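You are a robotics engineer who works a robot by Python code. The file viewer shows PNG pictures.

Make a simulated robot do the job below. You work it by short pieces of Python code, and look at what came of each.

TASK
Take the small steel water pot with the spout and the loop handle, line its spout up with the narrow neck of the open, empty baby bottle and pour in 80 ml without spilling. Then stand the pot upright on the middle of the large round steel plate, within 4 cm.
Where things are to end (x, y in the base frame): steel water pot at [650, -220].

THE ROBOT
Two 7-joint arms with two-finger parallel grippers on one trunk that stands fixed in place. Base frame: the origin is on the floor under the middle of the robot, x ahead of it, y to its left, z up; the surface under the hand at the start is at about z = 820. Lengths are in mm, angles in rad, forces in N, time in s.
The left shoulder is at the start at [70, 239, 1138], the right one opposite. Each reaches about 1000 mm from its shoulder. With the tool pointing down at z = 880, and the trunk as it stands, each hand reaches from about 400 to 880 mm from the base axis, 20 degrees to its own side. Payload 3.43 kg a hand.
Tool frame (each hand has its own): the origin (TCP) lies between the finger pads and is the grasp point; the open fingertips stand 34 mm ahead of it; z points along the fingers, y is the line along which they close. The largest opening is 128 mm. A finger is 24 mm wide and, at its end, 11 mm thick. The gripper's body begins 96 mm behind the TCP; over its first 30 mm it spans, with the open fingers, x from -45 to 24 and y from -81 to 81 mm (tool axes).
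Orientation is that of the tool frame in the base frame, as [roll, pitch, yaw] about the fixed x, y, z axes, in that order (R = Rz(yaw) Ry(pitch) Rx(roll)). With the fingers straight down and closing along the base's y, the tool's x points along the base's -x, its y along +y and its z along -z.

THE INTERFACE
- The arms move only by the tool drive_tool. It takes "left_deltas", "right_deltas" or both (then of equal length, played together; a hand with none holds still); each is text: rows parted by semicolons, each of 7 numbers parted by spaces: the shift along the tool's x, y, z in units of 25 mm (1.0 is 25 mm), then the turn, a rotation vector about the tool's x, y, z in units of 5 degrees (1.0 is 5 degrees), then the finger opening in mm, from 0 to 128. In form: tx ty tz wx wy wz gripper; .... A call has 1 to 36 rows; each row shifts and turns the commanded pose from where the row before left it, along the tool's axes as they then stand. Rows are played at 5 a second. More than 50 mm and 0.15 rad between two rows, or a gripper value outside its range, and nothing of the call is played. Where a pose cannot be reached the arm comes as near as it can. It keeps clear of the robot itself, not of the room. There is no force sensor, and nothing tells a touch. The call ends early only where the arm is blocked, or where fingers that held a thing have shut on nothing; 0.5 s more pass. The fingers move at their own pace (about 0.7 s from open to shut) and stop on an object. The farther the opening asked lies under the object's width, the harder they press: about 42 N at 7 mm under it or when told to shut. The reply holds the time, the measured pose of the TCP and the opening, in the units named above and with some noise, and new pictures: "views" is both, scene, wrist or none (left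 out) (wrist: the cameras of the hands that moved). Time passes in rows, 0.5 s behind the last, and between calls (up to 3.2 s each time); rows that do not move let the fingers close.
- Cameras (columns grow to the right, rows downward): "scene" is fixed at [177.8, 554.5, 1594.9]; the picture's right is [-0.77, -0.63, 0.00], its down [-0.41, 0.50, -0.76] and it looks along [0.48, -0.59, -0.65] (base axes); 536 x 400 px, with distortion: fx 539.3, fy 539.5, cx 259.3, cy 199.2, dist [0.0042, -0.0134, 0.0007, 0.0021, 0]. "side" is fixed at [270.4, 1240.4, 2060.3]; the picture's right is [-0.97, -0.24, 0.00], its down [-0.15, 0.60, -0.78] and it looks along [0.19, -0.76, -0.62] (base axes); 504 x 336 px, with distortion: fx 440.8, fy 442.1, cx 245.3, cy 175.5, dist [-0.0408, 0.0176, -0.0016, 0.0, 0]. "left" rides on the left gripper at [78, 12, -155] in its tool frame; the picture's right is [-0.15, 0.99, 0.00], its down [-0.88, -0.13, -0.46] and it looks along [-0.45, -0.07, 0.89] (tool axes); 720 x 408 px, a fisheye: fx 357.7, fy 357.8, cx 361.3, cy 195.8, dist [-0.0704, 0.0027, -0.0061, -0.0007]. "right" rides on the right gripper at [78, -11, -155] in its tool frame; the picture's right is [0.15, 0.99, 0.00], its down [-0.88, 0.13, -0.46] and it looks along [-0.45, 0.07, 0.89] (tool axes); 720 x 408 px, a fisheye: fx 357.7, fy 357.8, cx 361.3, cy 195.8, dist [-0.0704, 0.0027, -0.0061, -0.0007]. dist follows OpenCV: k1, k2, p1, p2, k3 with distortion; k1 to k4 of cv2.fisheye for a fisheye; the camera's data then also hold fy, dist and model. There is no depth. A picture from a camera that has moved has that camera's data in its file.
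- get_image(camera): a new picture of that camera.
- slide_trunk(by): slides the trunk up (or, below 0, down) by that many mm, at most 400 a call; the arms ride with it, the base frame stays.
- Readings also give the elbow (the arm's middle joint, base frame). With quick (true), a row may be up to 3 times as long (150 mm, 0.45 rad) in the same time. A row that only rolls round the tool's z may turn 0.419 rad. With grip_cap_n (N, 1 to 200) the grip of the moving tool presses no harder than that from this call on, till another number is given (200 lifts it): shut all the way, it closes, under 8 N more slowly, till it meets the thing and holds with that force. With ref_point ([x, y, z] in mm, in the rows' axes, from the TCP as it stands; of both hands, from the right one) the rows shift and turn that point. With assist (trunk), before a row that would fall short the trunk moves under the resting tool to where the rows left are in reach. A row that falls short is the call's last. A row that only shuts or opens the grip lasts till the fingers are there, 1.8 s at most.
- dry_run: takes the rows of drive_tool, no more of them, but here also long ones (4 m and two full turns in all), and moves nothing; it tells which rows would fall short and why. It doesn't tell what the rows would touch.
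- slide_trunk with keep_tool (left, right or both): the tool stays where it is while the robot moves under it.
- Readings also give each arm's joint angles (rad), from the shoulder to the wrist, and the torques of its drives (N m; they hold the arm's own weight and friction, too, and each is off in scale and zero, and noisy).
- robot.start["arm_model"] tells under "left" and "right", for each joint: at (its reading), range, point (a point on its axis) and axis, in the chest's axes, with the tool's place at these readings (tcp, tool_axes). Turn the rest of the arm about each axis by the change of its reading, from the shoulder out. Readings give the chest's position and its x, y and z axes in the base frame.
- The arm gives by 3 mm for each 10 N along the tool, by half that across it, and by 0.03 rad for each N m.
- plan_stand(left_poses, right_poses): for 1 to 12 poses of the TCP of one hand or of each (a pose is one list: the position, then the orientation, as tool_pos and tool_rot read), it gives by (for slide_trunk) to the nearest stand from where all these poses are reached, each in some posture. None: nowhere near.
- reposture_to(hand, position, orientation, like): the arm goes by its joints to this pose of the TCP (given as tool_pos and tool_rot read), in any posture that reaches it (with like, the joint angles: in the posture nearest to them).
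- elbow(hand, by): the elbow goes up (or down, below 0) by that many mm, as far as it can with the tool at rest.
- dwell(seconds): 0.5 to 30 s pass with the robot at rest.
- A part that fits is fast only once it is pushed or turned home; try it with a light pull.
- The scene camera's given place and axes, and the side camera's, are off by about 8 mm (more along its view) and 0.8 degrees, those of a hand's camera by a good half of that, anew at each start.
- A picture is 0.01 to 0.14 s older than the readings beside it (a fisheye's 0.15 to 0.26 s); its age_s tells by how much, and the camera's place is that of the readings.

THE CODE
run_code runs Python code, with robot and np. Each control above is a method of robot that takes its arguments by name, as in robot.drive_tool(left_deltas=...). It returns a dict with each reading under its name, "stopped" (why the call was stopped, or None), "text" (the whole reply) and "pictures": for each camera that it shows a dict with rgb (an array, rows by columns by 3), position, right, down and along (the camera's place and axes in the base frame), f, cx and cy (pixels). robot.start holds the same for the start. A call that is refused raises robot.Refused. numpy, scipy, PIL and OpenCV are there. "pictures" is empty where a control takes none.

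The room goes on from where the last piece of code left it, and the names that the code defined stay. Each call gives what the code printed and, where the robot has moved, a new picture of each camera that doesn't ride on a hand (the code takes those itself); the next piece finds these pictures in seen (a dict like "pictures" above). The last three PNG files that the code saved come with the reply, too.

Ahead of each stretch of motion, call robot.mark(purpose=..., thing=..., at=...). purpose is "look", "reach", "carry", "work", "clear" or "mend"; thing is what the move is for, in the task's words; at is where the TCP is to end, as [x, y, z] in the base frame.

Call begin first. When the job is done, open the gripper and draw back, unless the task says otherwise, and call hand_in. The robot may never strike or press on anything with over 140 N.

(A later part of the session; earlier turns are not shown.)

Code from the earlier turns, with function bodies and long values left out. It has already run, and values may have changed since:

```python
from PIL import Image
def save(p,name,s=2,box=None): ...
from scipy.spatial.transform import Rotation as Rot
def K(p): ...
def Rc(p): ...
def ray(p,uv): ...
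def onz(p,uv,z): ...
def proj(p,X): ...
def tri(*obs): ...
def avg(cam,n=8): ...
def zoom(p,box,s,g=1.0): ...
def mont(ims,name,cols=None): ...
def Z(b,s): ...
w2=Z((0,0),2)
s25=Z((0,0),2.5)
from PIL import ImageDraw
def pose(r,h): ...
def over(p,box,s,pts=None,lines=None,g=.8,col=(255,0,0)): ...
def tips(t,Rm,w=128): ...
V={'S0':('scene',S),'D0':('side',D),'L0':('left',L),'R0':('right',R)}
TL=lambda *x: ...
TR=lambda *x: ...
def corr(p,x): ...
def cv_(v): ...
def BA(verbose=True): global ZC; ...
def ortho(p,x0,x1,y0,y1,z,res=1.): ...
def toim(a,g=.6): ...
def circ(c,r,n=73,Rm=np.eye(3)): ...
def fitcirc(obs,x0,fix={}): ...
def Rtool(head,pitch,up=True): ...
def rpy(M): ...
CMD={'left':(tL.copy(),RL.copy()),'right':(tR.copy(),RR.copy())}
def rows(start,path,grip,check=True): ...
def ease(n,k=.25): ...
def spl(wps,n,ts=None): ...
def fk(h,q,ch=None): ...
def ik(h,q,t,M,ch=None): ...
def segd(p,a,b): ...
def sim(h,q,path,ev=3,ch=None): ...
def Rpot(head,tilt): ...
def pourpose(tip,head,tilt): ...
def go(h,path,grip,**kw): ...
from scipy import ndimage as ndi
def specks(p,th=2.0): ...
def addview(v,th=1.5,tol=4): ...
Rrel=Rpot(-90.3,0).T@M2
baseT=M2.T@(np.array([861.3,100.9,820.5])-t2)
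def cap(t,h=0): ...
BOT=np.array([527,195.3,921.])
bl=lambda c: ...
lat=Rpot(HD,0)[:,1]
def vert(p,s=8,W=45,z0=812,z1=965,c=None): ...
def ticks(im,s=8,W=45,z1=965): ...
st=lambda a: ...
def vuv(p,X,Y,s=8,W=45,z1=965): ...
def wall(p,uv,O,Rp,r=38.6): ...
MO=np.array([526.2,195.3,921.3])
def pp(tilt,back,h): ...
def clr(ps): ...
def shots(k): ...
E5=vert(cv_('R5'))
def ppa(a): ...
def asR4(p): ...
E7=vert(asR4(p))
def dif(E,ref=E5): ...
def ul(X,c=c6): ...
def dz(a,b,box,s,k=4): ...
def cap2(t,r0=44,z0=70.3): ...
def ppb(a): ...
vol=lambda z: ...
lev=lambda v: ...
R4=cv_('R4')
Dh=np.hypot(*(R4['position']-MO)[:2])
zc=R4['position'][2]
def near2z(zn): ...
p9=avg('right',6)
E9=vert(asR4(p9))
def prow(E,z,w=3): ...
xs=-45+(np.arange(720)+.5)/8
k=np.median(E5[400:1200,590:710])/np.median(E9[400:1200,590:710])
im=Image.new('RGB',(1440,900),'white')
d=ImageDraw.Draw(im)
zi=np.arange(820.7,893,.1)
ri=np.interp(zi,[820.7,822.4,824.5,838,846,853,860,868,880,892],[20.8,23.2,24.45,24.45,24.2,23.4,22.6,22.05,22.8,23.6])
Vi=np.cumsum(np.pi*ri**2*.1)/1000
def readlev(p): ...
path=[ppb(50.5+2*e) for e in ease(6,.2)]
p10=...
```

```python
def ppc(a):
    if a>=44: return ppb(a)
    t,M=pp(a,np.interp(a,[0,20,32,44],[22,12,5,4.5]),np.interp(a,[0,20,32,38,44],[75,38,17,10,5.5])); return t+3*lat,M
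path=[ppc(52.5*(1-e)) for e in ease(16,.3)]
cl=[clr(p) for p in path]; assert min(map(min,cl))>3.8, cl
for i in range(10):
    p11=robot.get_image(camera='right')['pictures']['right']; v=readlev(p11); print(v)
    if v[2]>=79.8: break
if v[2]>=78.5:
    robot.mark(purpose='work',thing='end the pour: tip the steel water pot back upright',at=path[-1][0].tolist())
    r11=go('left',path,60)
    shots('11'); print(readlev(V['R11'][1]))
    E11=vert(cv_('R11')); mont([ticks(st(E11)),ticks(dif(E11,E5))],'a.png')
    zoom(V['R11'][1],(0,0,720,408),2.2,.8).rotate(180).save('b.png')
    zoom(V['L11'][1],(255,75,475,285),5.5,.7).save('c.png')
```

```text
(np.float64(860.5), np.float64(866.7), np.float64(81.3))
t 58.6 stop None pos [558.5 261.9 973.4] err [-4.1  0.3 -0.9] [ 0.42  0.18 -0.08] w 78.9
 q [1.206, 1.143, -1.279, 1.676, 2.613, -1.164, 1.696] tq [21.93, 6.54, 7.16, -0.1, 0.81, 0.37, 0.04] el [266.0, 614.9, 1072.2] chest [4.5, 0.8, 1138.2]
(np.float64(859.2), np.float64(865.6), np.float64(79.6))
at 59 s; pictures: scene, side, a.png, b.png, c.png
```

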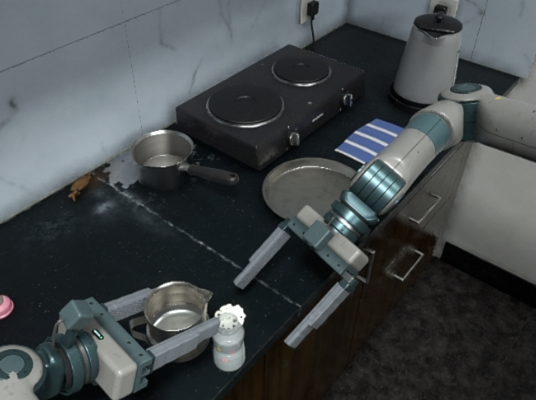

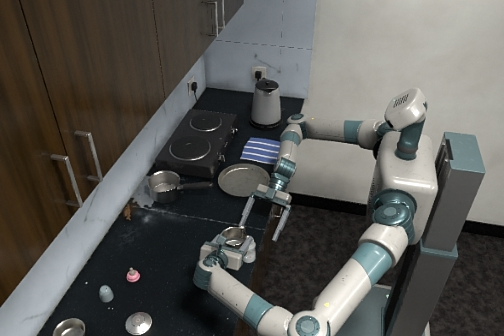

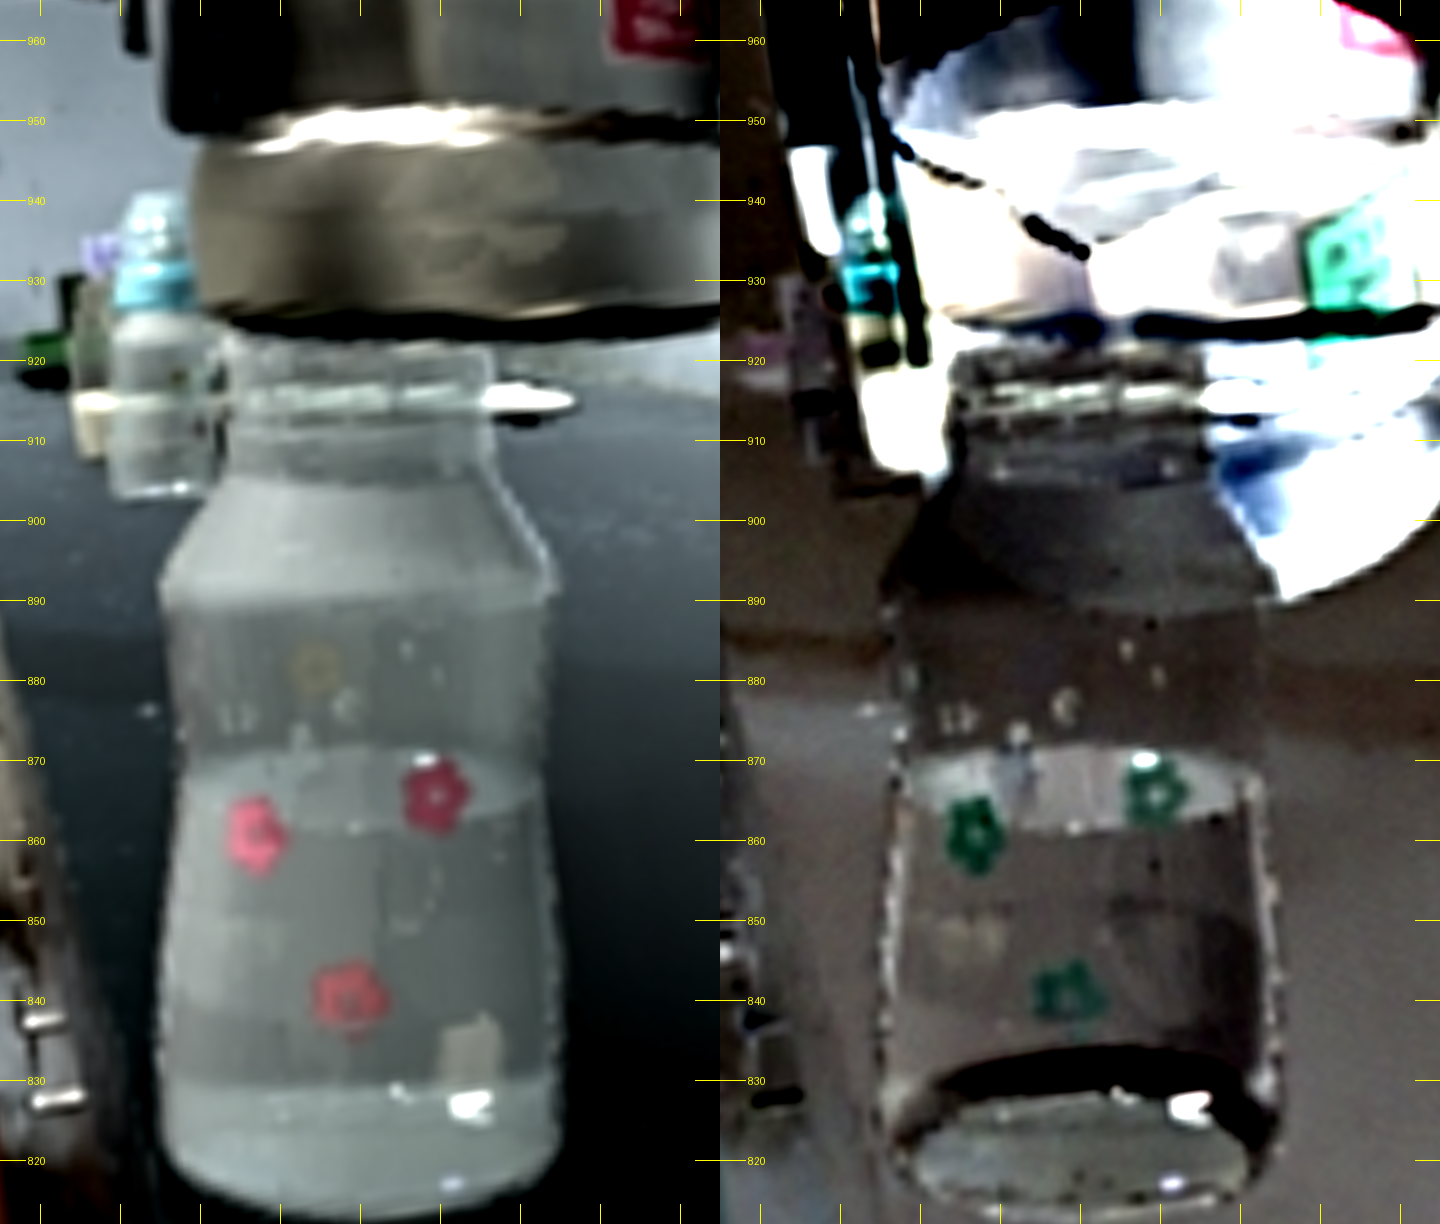

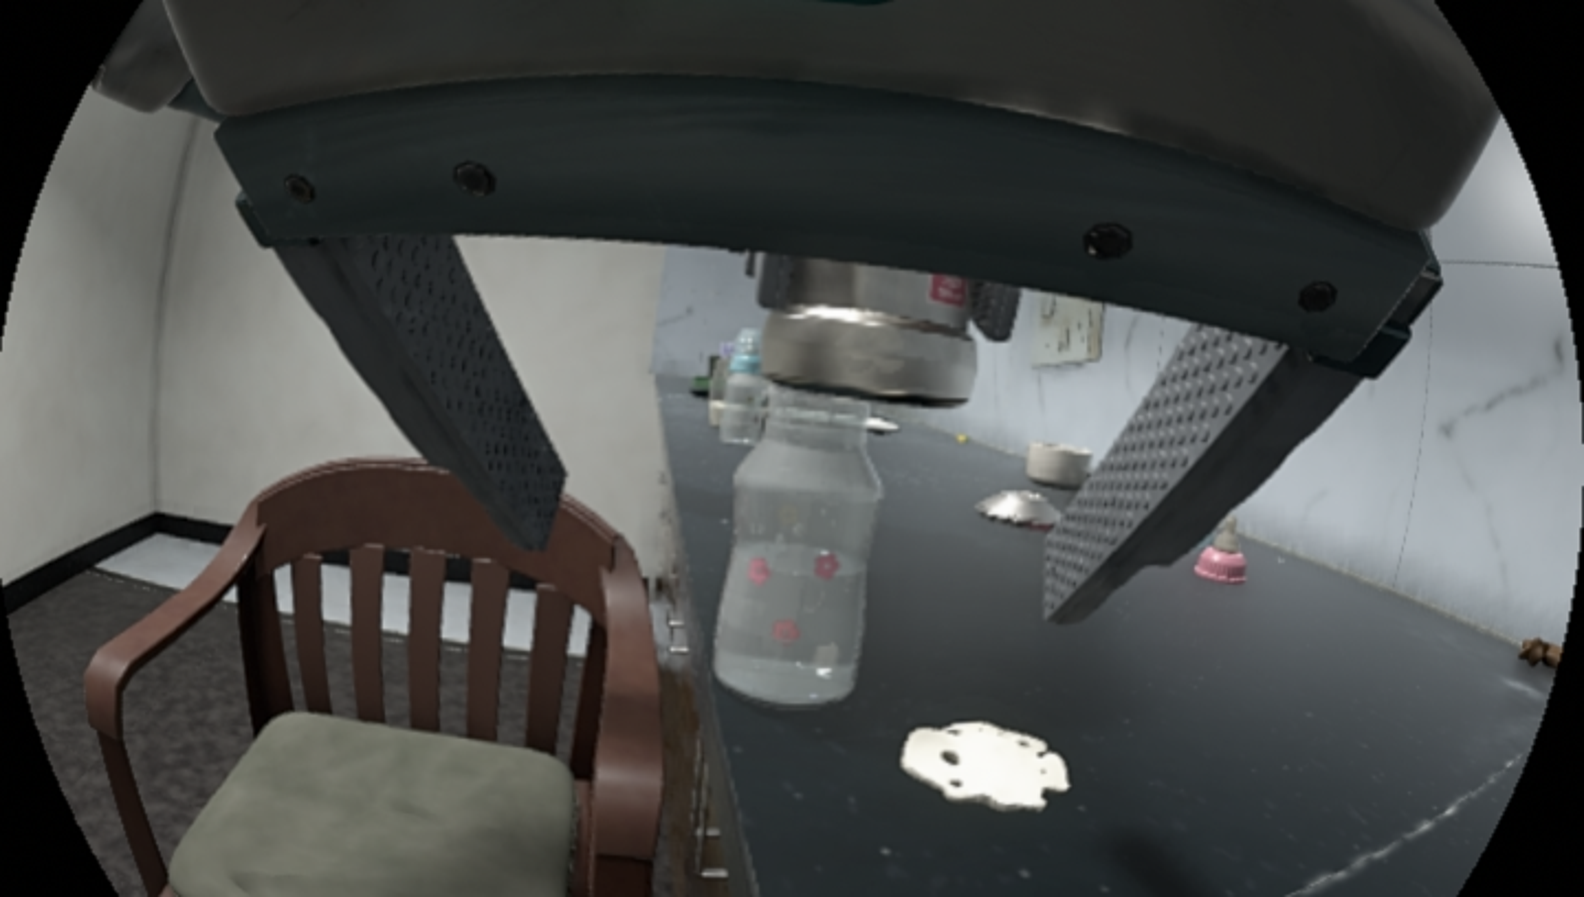

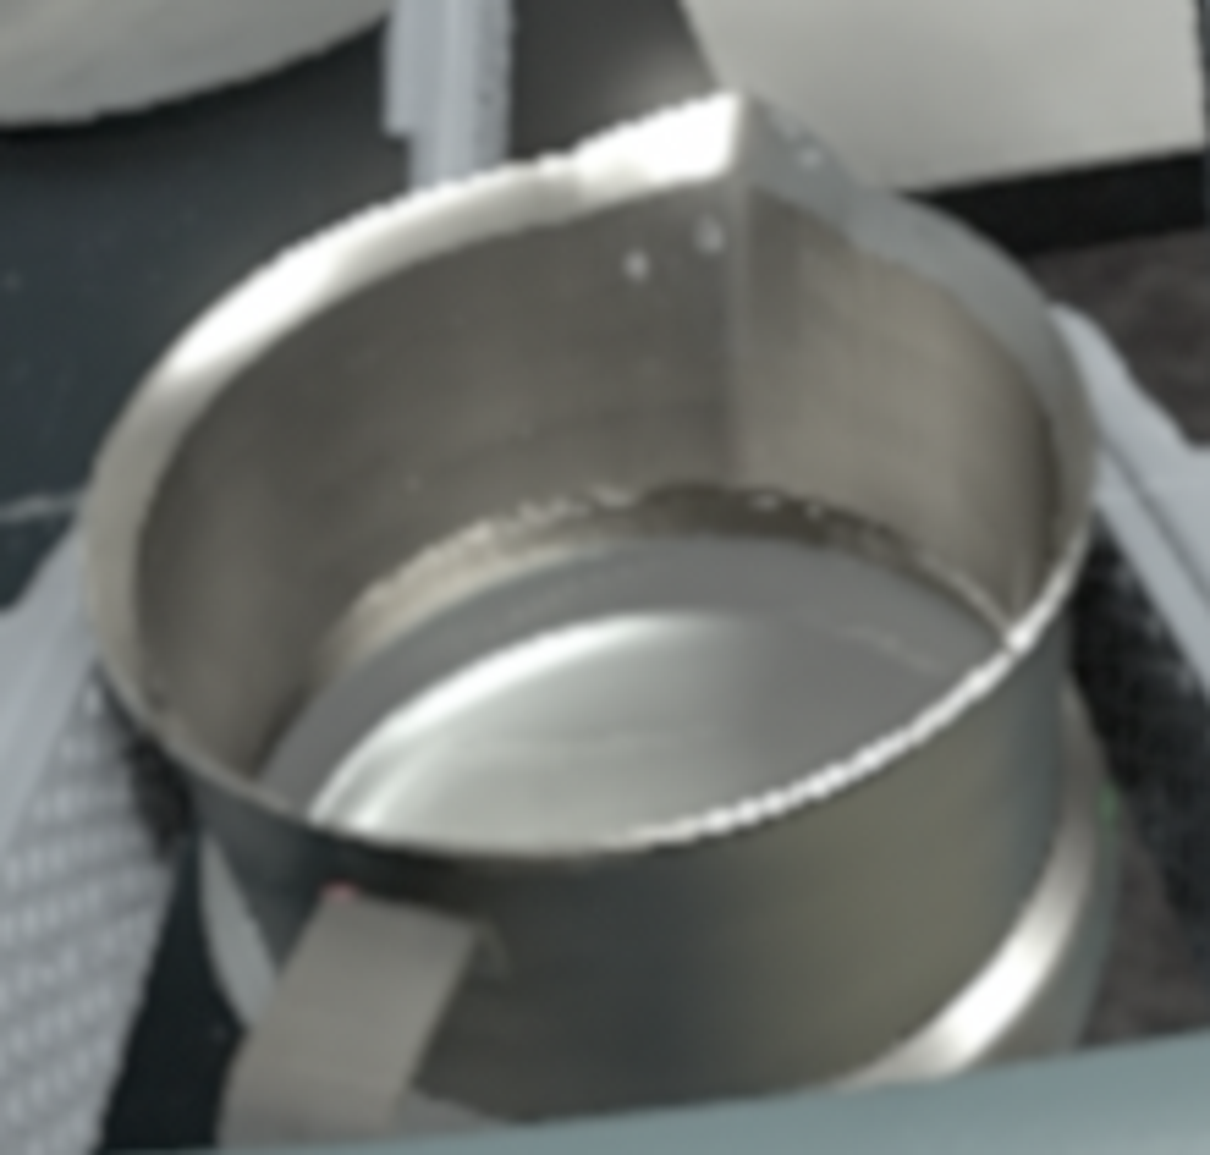

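```python
TRc=np.array([490,-340,1080.]); prc=spl([CMD['right'],(TRc,Rtool(50,60,False))],15)
print(robot.dry_run(right_deltas=rows(CMD['right'],prc,128))['text']); sim('right',r11['right_joint angles'],prc,5)
print('plate',fitcirc([('S0',s25(*q)) for q in [(656,475),(925,487),(785,394),(800,570)]]+[('R0',w2(*q)) for q in [(531,90),(864,90),(697,247)]]+[('L0',w2(*q)) for q in [(119,295),(257,340),(172,213),(211,421)]],[650,-220,845,115])[0])
def placepose(hd,z): M=Rpot(hd,0)@Rrel; return np.array([651.5,-220,z])-M@baseT,M
for hd in (-100,-90,-80):
    print(hd); a=CMD['left']
    pc=spl([a,(a[0]+[35,-22,42],Rpot(-113,0)@Rrel),(np.array([645,-90,1005.]),Rpot(hd-5,0)@Rrel),placepose(hd,885)],24)
    pd=spl([pc[-1],placepose(hd,822)],8)
    qq=sim('left',r11['left_joint angles'],pc+pd,4)
    print([min(clr(p)) for p in pc[:9]],max(p[0][2] for p in pc))
    print(robot.dry_run(left_deltas=rows(CMD['left'],[a]*2+pc+pd,60),right_deltas=rows(CMD['right'],[prc[-1]]*34,128,False))['text'])
```

```text
every row is in reach
4 [499. -26. 957.] [ 1.42  0.79 -1.47  2.33 -1.97  0.86 -2.67] 0.0 el [ 390. -523. 1096.] wr [ 436. -189. 1117.] dB 440
9 [ 494. -208. 1028.] [ 1.65  1.18 -1.41  2.34 -1.48  1.07 -2.95] 0.0 el [ 262. -624. 1160.] wr [ 420. -330. 1216.] dB 612
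14 [ 490. -340. 1080.] [ 1.08  1.21 -0.49  2.18 -1.37  1.65 -3.  ] 0.071 el [ 231. -635. 1087.] wr [ 414. -430. 1284.] dB 668
plate [ 649.9 -220.9  839.4  115.8]
-100
3 [ 594.  243. 1012.] [ 1.28  1.07 -1.27  1.6   2.6  -1.17  1.78] 0.0 el [ 297.  599. 1082.] wr [ 606.  464. 1093.] dB 329
7 [ 633.  165. 1053.] [ 1.38  0.93 -1.29  1.6   2.53 -1.03  1.95] 0.0 el [ 349.  563. 1095.] wr [ 635.  387. 1133.] dB 305
11 [ 645.   47. 1047.] [ 1.42  0.76 -1.38  1.66  2.41 -0.77  2.12] 0.0 el [ 401.  510. 1097.] wr [ 637.  269. 1127.] dB 241
15 [ 645.  -76. 1011.] [ 1.45  0.55 -1.53  1.67  2.26 -0.5   2.28] 0.0 el [ 451.  434. 1096.] wr [ 627.  145. 1091.] dB 181
19 [ 648. -176.  962.] [ 1.48  0.34 -1.69  1.58  2.16 -0.26  2.42] 0.0 el [ 483.  349. 1096.] wr [ 617.   43. 1043.] dB 149
23 [ 652. -220.  937.] [ 1.48  0.23 -1.77  1.51  2.13 -0.16  2.47] 0.0 el [ 492.  305. 1094.] wr [ 6.130e+02 -1.000e+00  1.017e+03] dB 142
27 [ 652. -220.  905.] [ 1.4   0.23 -1.74  1.48  2.12 -0.17  2.41] 0.0 el [ 488.  304. 1063.] wr [613.  -1. 986.] dB 112
31 [ 652. -220.  874.] [ 1.32  0.22 -1.7   1.44  2.1  -0.19  2.35] 0.0 el [ 481.  301. 1031.] wr [613.  -1. 954.] dB 81
[17.2, 21.8, 31.8, 46.2, 61.1, 74.2, 85.3, 95.3, 106.2] 1054.9319442793824
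every row is in reach
-90
3 [ 594.  243. 1012.] [ 1.28  1.07 -1.27  1.6   2.6  -1.17  1.78] 0.0 el [ 297.  599. 1082.] wr [ 606.  464. 1093.] dB 329
7 [ 633.  165. 1053.] [ 1.38  0.95 -1.3   1.64  2.51 -0.96  1.99] 0.0 el [ 341.  569. 1096.] wr [ 624.  387. 1133.] dB 302
11 [ 645.   47. 1047.] [ 1.46  0.8  -1.44  1.76  2.32 -0.62  2.25] 0.0 el [ 392.  522. 1107.] wr [ 612.  267. 1127.] dB 234
15 [ 645.  -76. 1011.] [ 1.63  0.56 -1.79  1.8   2.06 -0.18  2.63] 0.0 el [ 450.  440. 1155.] wr [ 590.  139. 1091.] dB 185
19 [ 648. -176.  962.] [ 1.81  0.22 -2.19  1.71  2.17  0.25  2.78] 0.0 el [ 486.  307. 1221.] wr [ 579.   35. 1043.] dB 192
23 [ 651. -220.  937.] [ 1.8   0.08 -2.25  1.63  2.28  0.34  2.75] 0.0 el [ 493.  249. 1217.] wr [ 575.  -11. 1017.] dB 203
27 [ 651. -220.  905.] [ 1.74  0.08 -2.26  1.6   2.25  0.36  2.74] 0.0 el [ 497.  247. 1190.] wr [575. -11. 986.] dB 180
31 [ 651. -220.  874.] [ 1.67  0.07 -2.26  1.56  2.2   0.37  2.74] 0.0 el [ 499.  244. 1162.] wr [575. -11. 954.] dB 157
[17.2, 21.8, 31.8, 46.2, 61.1, 74.2, 85.3, 95.4, 106.7] 1054.9326206147919
every row is in reach
-80
3 [ 594.  243. 1012.] [ 1.28  1.07 -1.27  1.6   2.6  -1.17  1.78] 0.0 el [ 297.  599. 1082.] wr [ 606.  464. 1093.] dB 329
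7 [ 633.  165. 1053.] [ 1.38  0.97 -1.31  1.69  2.49 -0.89  2.03] 0.0 el [ 334.  575. 1098.] wr [ 612.  386. 1133.] dB 298
11 [ 645.   47. 1047.] [ 1.52  0.83 -1.54  1.85  2.2  -0.46  2.42] 0.0 el [ 384.  531. 1126.] wr [ 588.  262. 1127.] dB 225
15 [ 645.  -76. 1011.] [ 2.03  0.36 -2.38  1.91  2.16  0.37  2.89] 0.0 el [ 446.  368. 1301.] wr [ 555.  126. 1091.] dB 186
19 [ 648. -176.  962.] [ 2.    0.03 -2.46  1.8   2.49  0.59  2.79] 0.0 el [ 471.  233. 1295.] wr [ 543.   19. 1043.] dB 213
23 [ 651. -220.  937.] [ 1.96 -0.09 -2.47  1.72  2.6   0.63  2.77] 0.0 el [ 474.  181. 1275.] wr [ 540.  -28. 1017.] dB 234
27 [ 651. -220.  905.] [ 1.89 -0.1  -2.49  1.69  2.57  0.65  2.76] 0.0 el [ 481.  177. 1249.] wr [540. -28. 986.] dB 216
31 [ 651. -220.  874.] [ 1.83 -0.11 -2.5   1.65  2.55  0.68  2.75] 0.0 el [ 487.  173. 1221.] wr [540. -28. 954.] dB 198
[17.2, 21.8, 31.8, 46.2, 61.1, 74.2, 85.3, 95.5, 107.3] 1054.9324020328495
every row is in reach
at 59 s; pictures: scene, side
```

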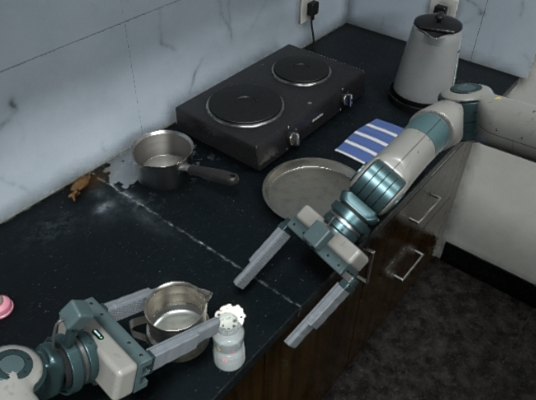

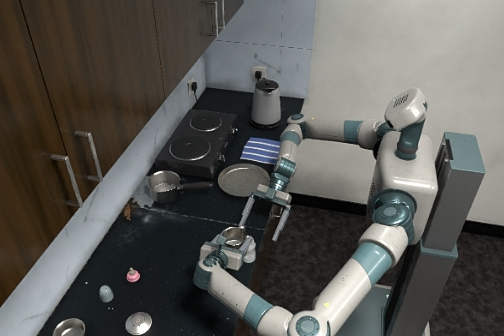

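```python
def raise_el(h,q,by):
    q=np.array(q,float); t,M,pts,axs=fk(h,q); z0=pts[3][2]
    for i in range(300):
        t0,M0,pts,axs=fk(h,q)
        if pts[3][2]>z0+by: break
        n=np.linalg.svd(np.r_[np.cross(axs,t0-pts).T/300,axs.T])[2][-1]
        if fk(h,q+.01*n)[2][3][2]<pts[3][2]: n=-n
        q=ik(h,q+.02*n,t,M)[0]
    return q
q0=raise_el('left',r11['left_joint angles'],90); print(q0.round(2))
for hd in (-105,-95):
    a=CMD['left']; print(hd)
    pc=spl([a,(a[0]+[35,-22,32],Rpot(-113,0)@Rrel),(np.array([645,-90,985.]),Rpot(hd-3,0)@Rrel),placepose(hd,875)],24)
    pd=spl([pc[-1],placepose(hd,822)],8)
    qq=sim('left',q0,pc+pd,4); print([min(clr(p)) for p in pc[:9]])
robot.mark(purpose='clear',thing='right hand away from the baby bottle and the steel plate',at=TRc.tolist())
r12=go('right',spl([CMD['right'],(TRc,Rtool(35,60,False))],15),128)
```

```text
[ 1.63  1.14 -1.86  1.68  2.86 -1.08  1.47]
-105
3 [ 597.  240. 1006.] [ 1.62  1.07 -1.79  1.59  2.86 -1.07  1.55] 0.0 el [ 305.  599. 1145.] wr [ 609.  462. 1086.] dB 324
7 [ 638.  161. 1036.] [ 1.66  0.91 -1.77  1.57  2.86 -0.94  1.66] 0.0 el [ 357.  558. 1159.] wr [ 643.  382. 1116.] dB 294
11 [ 647.   46. 1025.] [ 1.65  0.73 -1.79  1.62  2.85 -0.69  1.73] 0.0 el [ 409.  502. 1160.] wr [ 646.  267. 1106.] dB 232
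15 [645. -75. 991.] [ 1.61  0.52 -1.81  1.62  2.83 -0.44  1.77] 0.0 el [ 458.  423. 1146.] wr [ 638.  147. 1071.] dB 181
19 [ 648. -175.  948.] [ 1.54  0.31 -1.83  1.51  2.82 -0.29  1.79] 0.0 el [ 488.  338. 1119.] wr [ 633.   46. 1029.] dB 155
23 [ 652. -220.  927.] [ 1.5   0.21 -1.84  1.43  2.82 -0.25  1.79] 0.0 el [ 494.  295. 1103.] wr [6.320e+02 1.000e+00 1.007e+03] dB 145
27 [ 652. -220.  900.] [ 1.45  0.2  -1.82  1.4   2.8  -0.25  1.75] 0.0 el [ 492.  293. 1080.] wr [632.   1. 981.] dB 122
31 [ 652. -220.  874.] [ 1.39  0.19 -1.81  1.36  2.79 -0.26  1.72] 0.0 el [ 489.  290. 1057.] wr [632.   1. 954.] dB 99
[16.9, 20.8, 29.1, 41.4, 54.0, 65.5, 75.5, 85.4, 96.6]
-95
3 [ 597.  240. 1006.] [ 1.62  1.07 -1.79  1.59  2.86 -1.07  1.55] 0.0 el [ 305.  599. 1145.] wr [ 609.  462. 1086.] dB 324
7 [ 638.  161. 1036.] [ 1.67  0.93 -1.79  1.62  2.86 -0.87  1.68] 0.0 el [ 349.  565. 1161.] wr [ 631.  382. 1116.] dB 290
11 [ 647.   46. 1025.] [ 1.68  0.77 -1.83  1.72  2.83 -0.52  1.8 ] 0.0 el [ 400.  513. 1168.] wr [ 622.  266. 1106.] dB 220
15 [645. -75. 991.] [ 1.67  0.54 -1.9   1.75  2.81 -0.17  1.88] 0.0 el [ 453.  431. 1166.] wr [ 601.  143. 1071.] dB 172
19 [ 648. -175.  948.] [ 1.61  0.31 -1.93  1.65  2.82  0.    1.9 ] 0.0 el [ 488.  340. 1144.] wr [ 595.   40. 1029.] dB 159
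23 [ 652. -220.  927.] [ 1.57  0.2  -1.93  1.56  2.82  0.05  1.91] 0.0 el [ 496.  295. 1127.] wr [ 594.   -5. 1007.] dB 156
27 [ 652. -220.  900.] [ 1.51  0.2  -1.92  1.53  2.79  0.04  1.88] 0.0 el [ 494.  295. 1101.] wr [594.  -5. 981.] dB 131
31 [ 652. -220.  874.] [ 1.44  0.2  -1.9   1.5   2.76  0.03  1.85] 0.0 el [ 491.  293. 1075.] wr [594.  -5. 954.] dB 107
[16.9, 20.8, 29.1, 41.4, 54.1, 65.5, 75.6, 85.4, 97.2]
t 62.8 stop None pos [ 489.8 -340.3 1081.3] err [-0.2 -0.3  1.3] [-0.06 -0.14  0.25] w 128.0
 q [1.737, 1.363, -1.267, 2.272, -1.412, 1.401, -2.801] tq [11.85, -1.84, 7.92, -4.06, -0.05, -0.33, -0.01] el [186.8, -652.4, 1169.4] chest [3.0, 0.2, 1139.9]
at 63 s; pictures: scene, side
```

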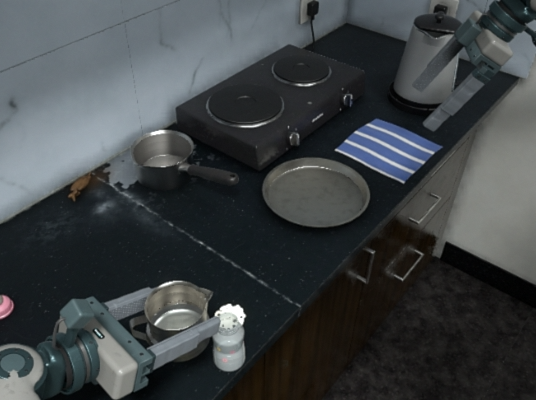

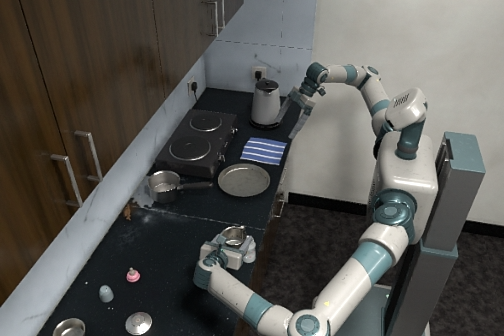

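```python
a=CMD['left']
pc=spl([a,(a[0]+[35,-24,28],Rpot(-113,0)@Rrel),(np.array([642,20,1015.]),Rpot(-106,0)@Rrel),(np.array([651,-200,985.]),Rpot(-100,0)@Rrel)],20)
sim('left',r12['left_joint angles'],pc,4); cl=[min(clr(p)) for p in pc]; print(cl[:8]); assert min(cl)>15
robot.mark(purpose='carry',thing='steel water pot, to the middle of the large round steel plate',at=placepose(-95,822)[0].tolist())
r13=go('left',pc,60)
for k,c in [('L13','left'),('S13','scene'),('D13','side'),('R13','right')]: V[k]=(c,avg(c,4))
over(cv_('L13'),(0,0,720,408),2,pts=[[650,-220,822]],lines=[circ([650,-220.5,839.5],115.8)]).save('a.png')
zoom(V['R13'][1],(0,0,720,408),2,.8).rotate(180).save('b.png')
```

```text
3 [ 606.  228. 1009.] [ 1.29  1.03 -1.3   1.59  2.6  -1.13  1.78] 0.0 el [ 309.  591. 1081.] wr [ 616.  449. 1089.] dB 317
7 [ 639.  116. 1025.] [ 1.37  0.87 -1.35  1.64  2.49 -0.88  1.97] 0.0 el [ 367.  545. 1085.] wr [ 634.  338. 1105.] dB 256
11 [ 643.  -17. 1010.] [ 1.43  0.66 -1.49  1.71  2.32 -0.56  2.2 ] 0.0 el [ 425.  477. 1092.] wr [ 623.  204. 1091.] dB 189
15 [ 648. -137.  994.] [ 1.52  0.43 -1.68  1.65  2.2  -0.3   2.41] 0.0 el [ 473.  386. 1117.] wr [ 616.   82. 1074.] dB 173
19 [ 651. -200.  985.] [ 1.58  0.28 -1.78  1.57  2.18 -0.17  2.51] 0.0 el [ 491.  326. 1136.] wr [ 612.   18. 1066.] dB 182
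[17.1, 21.9, 32.5, 45.3, 56.9, 67.4, 79.2, 96.1]
t 67.9 stop None pos [ 646.8 -200.7  982.9] err [-4.2 -0.7 -2.1] [0.37 0.24 0.11] w 78.9
 q [1.616, 0.278, -1.827, 1.606, 2.197, -0.127, 2.525] tq [31.04, -0.05, 7.39, -0.63, -0.11, 1.32, 0.03] el [489.8, 325.8, 1150.2] chest [4.3, -2.1, 1137.3]
at 68 s; pictures: scene, side, a.png, b.png
```

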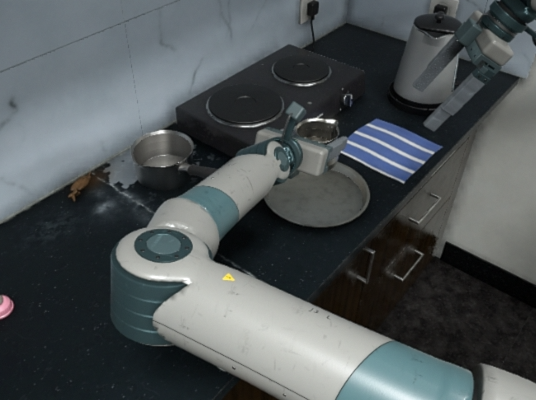

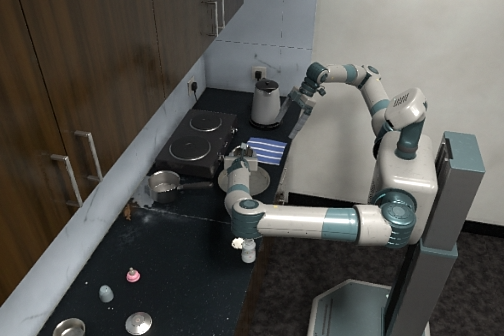

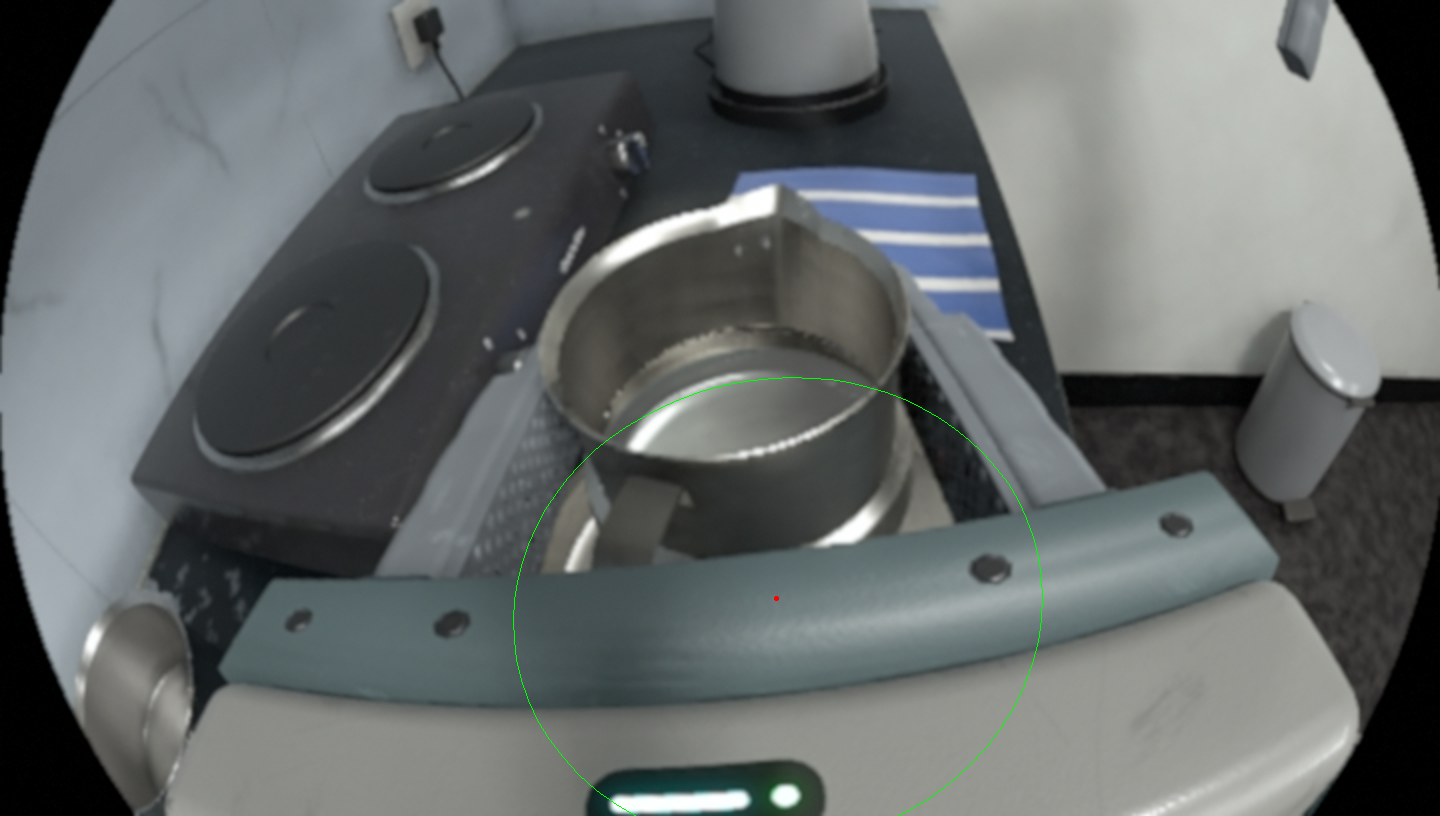

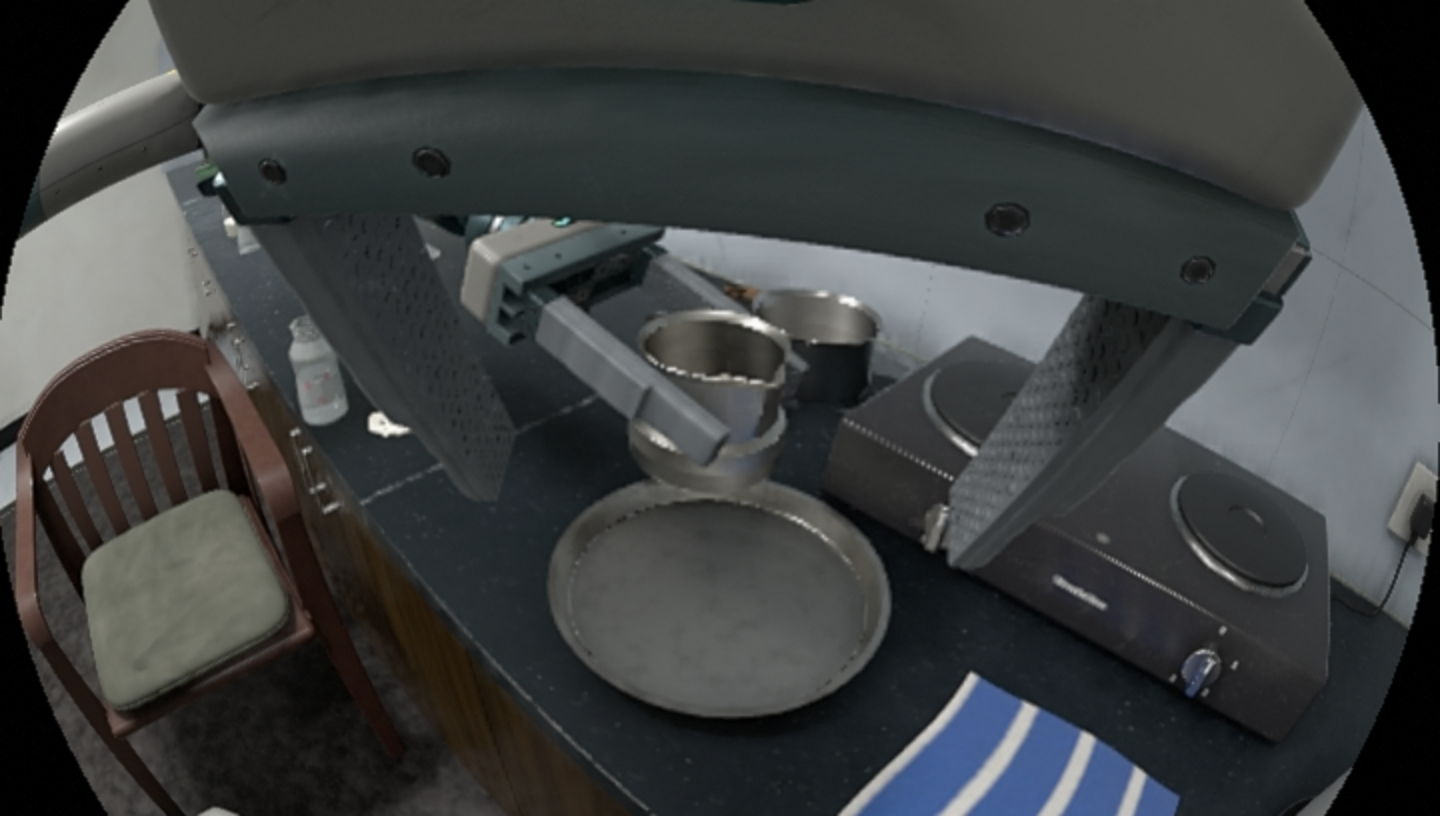

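```python
r180=lambda X,Y:w2(1440-X,816-Y)
print('floor',fitcirc([('R13',r180(*q)) for q in [(570,585),(610,522),(700,499),(790,515),(850,560),(869,605)]]+[('R0',w2(*q)) for q in [(557,90),(600,185),(700,221),(800,180),(840,90)]]+[('S0',s25(*q)) for q in [(700,433),(780,415),(860,430)]],[650,-220,824,100])[0])
t,M=placepose(-90,822); M=Rot.from_rotvec(np.radians([-.35,-.2,0])).as_matrix()@M
END=(np.array([654,-219.5,875.5]),M)
pd=spl([CMD['left'],(END[0]+[0,2,45],Rpot(-92,0)@Rrel),END],11)
pd=pd[:-1]+[((pd[-2][0]*.3+END[0]*.7),M),END]
qq=sim('left',r13['left_joint angles'],pd,2)
pts=fk('left',qq)[2]; assert segd(BOT,pts[3],pts[5])>115
robot.mark(purpose='carry',thing='steel water pot, set upright on the middle of the large round steel plate',at=END[0].tolist())
r14=go('left',pd,60)
for k,c in [('L14','left'),('R14','right')]: V[k]=(c,avg(c,4))
over(cv_('L14'),(0,0,720,408),2.2,lines=[circ([650,-220.5,839.5],115.8)],g=.7).save('a.png')
over(cv_('R14'),(240,30,480,230),5,lines=[circ([650,-220.5,822],41)],g=.7).rotate(180).save('b.png')
```

```text
floor [ 647.9 -221.8  829.5  100.7]
1 [ 652. -204.  973.] [ 1.6   0.26 -1.85  1.58  2.19 -0.1   2.53] 0.0 el [ 492.  319. 1142.] wr [ 607.   13. 1053.] dB 180
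3 [ 653. -211.  949.] [ 1.64  0.21 -1.97  1.58  2.21  0.04  2.58] 0.0 el [ 495.  301. 1154.] wr [ 597.    3. 1030.] dB 176
5 [ 654. -217.  925.] [ 1.67  0.16 -2.09  1.58  2.26  0.18  2.59] 0.0 el [ 497.  279. 1164.] wr [ 587.   -5. 1006.] dB 173
7 [ 654. -219.  901.] [ 1.64  0.14 -2.13  1.57  2.28  0.24  2.58] 0.0 el [ 498.  269. 1153.] wr [582.  -9. 981.] dB 159
9 [ 654. -219.  879.] [ 1.61  0.12 -2.15  1.56  2.28  0.28  2.56] 0.0 el [ 499.  264. 1139.] wr [578. -10. 958.] dB 145
11 [ 654. -220.  876.] [ 1.61  0.12 -2.15  1.55  2.28  0.29  2.56] 0.0 el [ 499.  263. 1137.] wr [578. -11. 955.] dB 143
t 70.7 stop None pos [ 651.3 -220.6  876.4] err [-2.7 -1.1  0.9] [ 0.32  0.13 -0.14] w 78.9
 q [1.602, 0.127, -2.142, 1.573, 2.346, 0.29, 2.487] tq [28.1, -1.31, 4.36, -0.82, -0.1, 0.57, 0.11] el [498.7, 267.2, 1136.7] chest [3.0, -1.0, 1141.2]
at 71 s; pictures: scene, side, a.png, b.png
```

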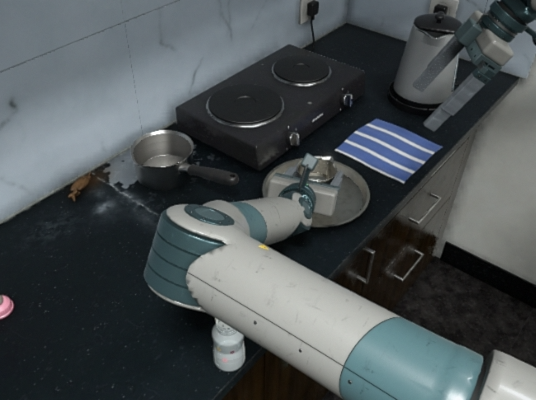

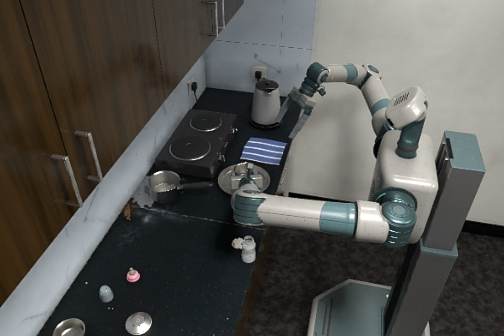

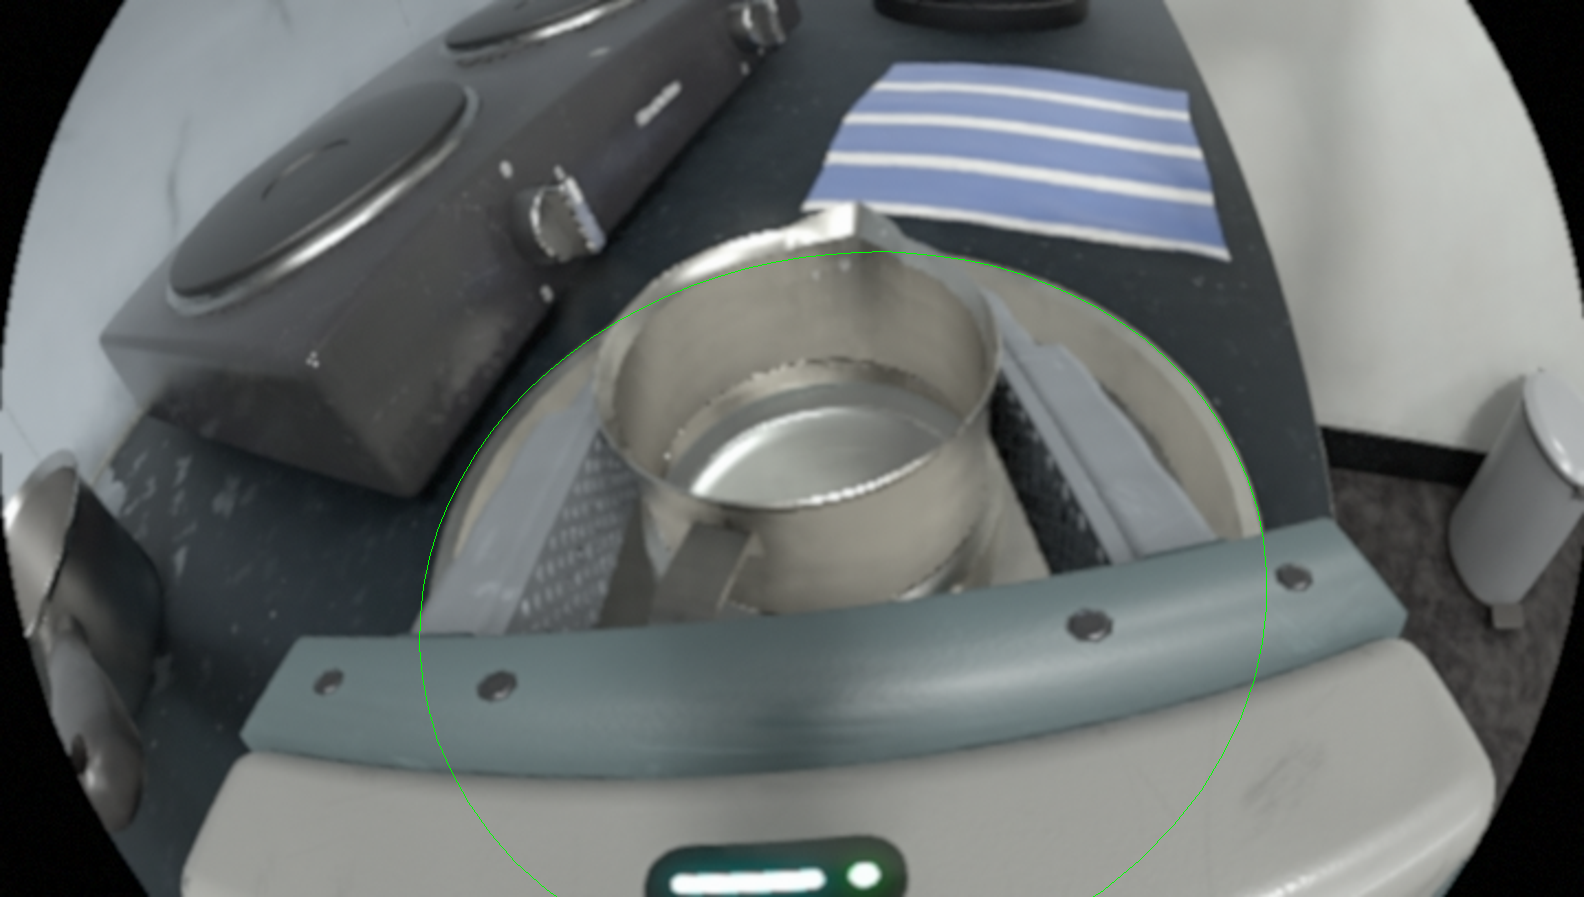

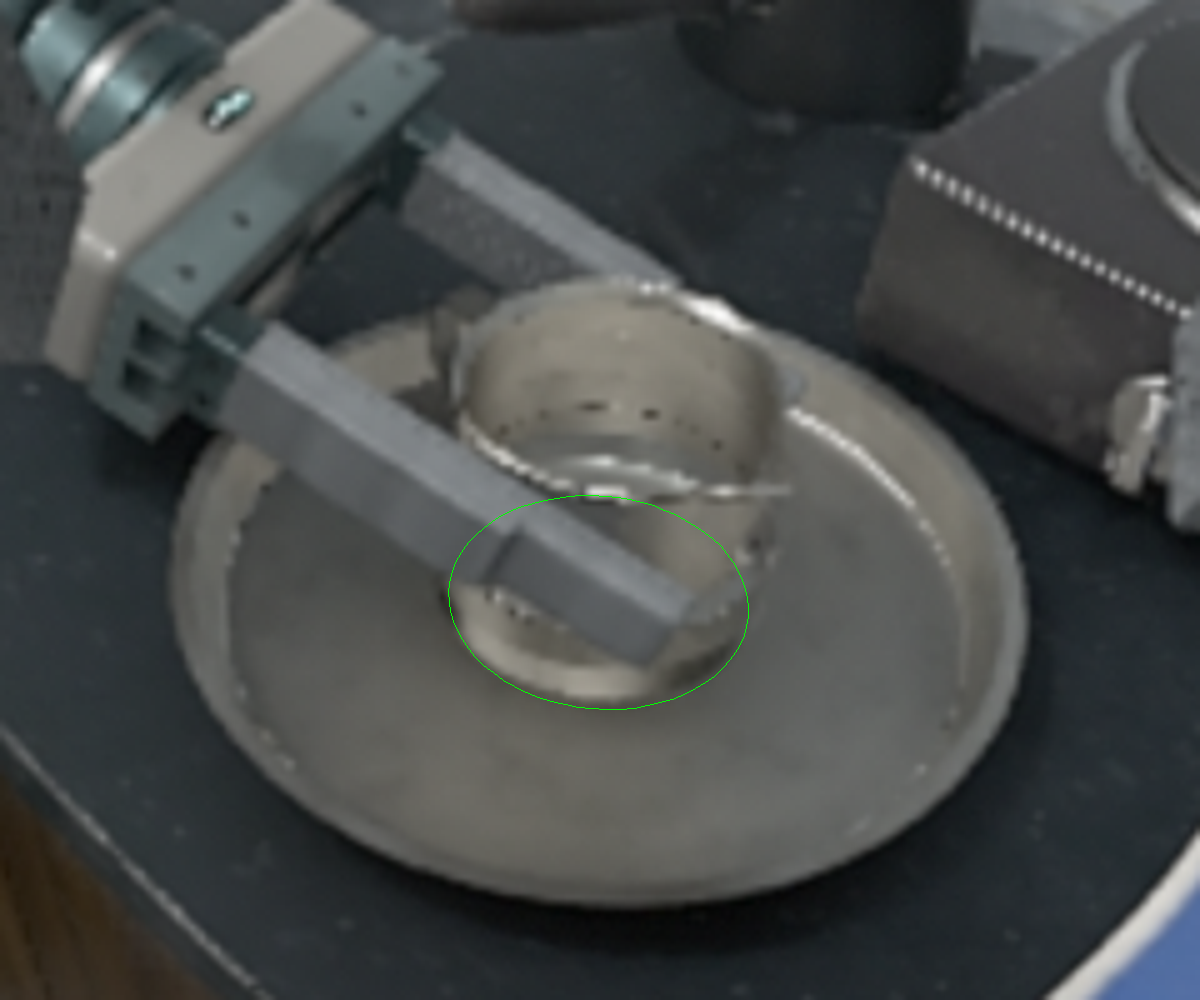

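```python
a=CMD['left']; OUT=(a[0]-70*a[1][:,2]+[0,0,150],a[1])
robot.mark(purpose='clear',thing='steel water pot',at=OUT[0].tolist())
path=[a]+spl([a,OUT],10)
r15=go('left',path,[112]+[128]*10)
for k,c in [('L15','left'),('R15','right'),('S15','scene'),('D15','side')]: V[k]=(c,avg(c,6))
rimc=[circ([651,-221,897.5],42.1)]
over(cv_('R15'),(0,0,720,408),2.2,lines=rimc,g=.7).rotate(180).save('a.png')
mont([over(cv_('L15'),(240,130,500,330),3,lines=rimc),zoom(V['D15'][1],(200,150,290,280),5,.7),zoom(V['S11'][1],(170,280,290,400),6,.6),zoom(V['S1'][1],(170,280,290,400),6,.6)],'b.png',2)
```

```text
t 73.7 stop None pos [ 626.6 -159.4 1049.2] err [-4.7 -1.9  0.3] [ 0.19  0.12 -0.13] w 127.9
 q [1.979, 0.291, -2.152, 1.866, 2.564, 0.234, 2.498] tq [28.38, 1.5, 6.28, -2.28, -0.17, 1.16, 0.07] el [461.6, 334.2, 1292.6] chest [3.2, -1.0, 1140.9]
at 74 s; pictures: scene, side, a.png, b.png
```

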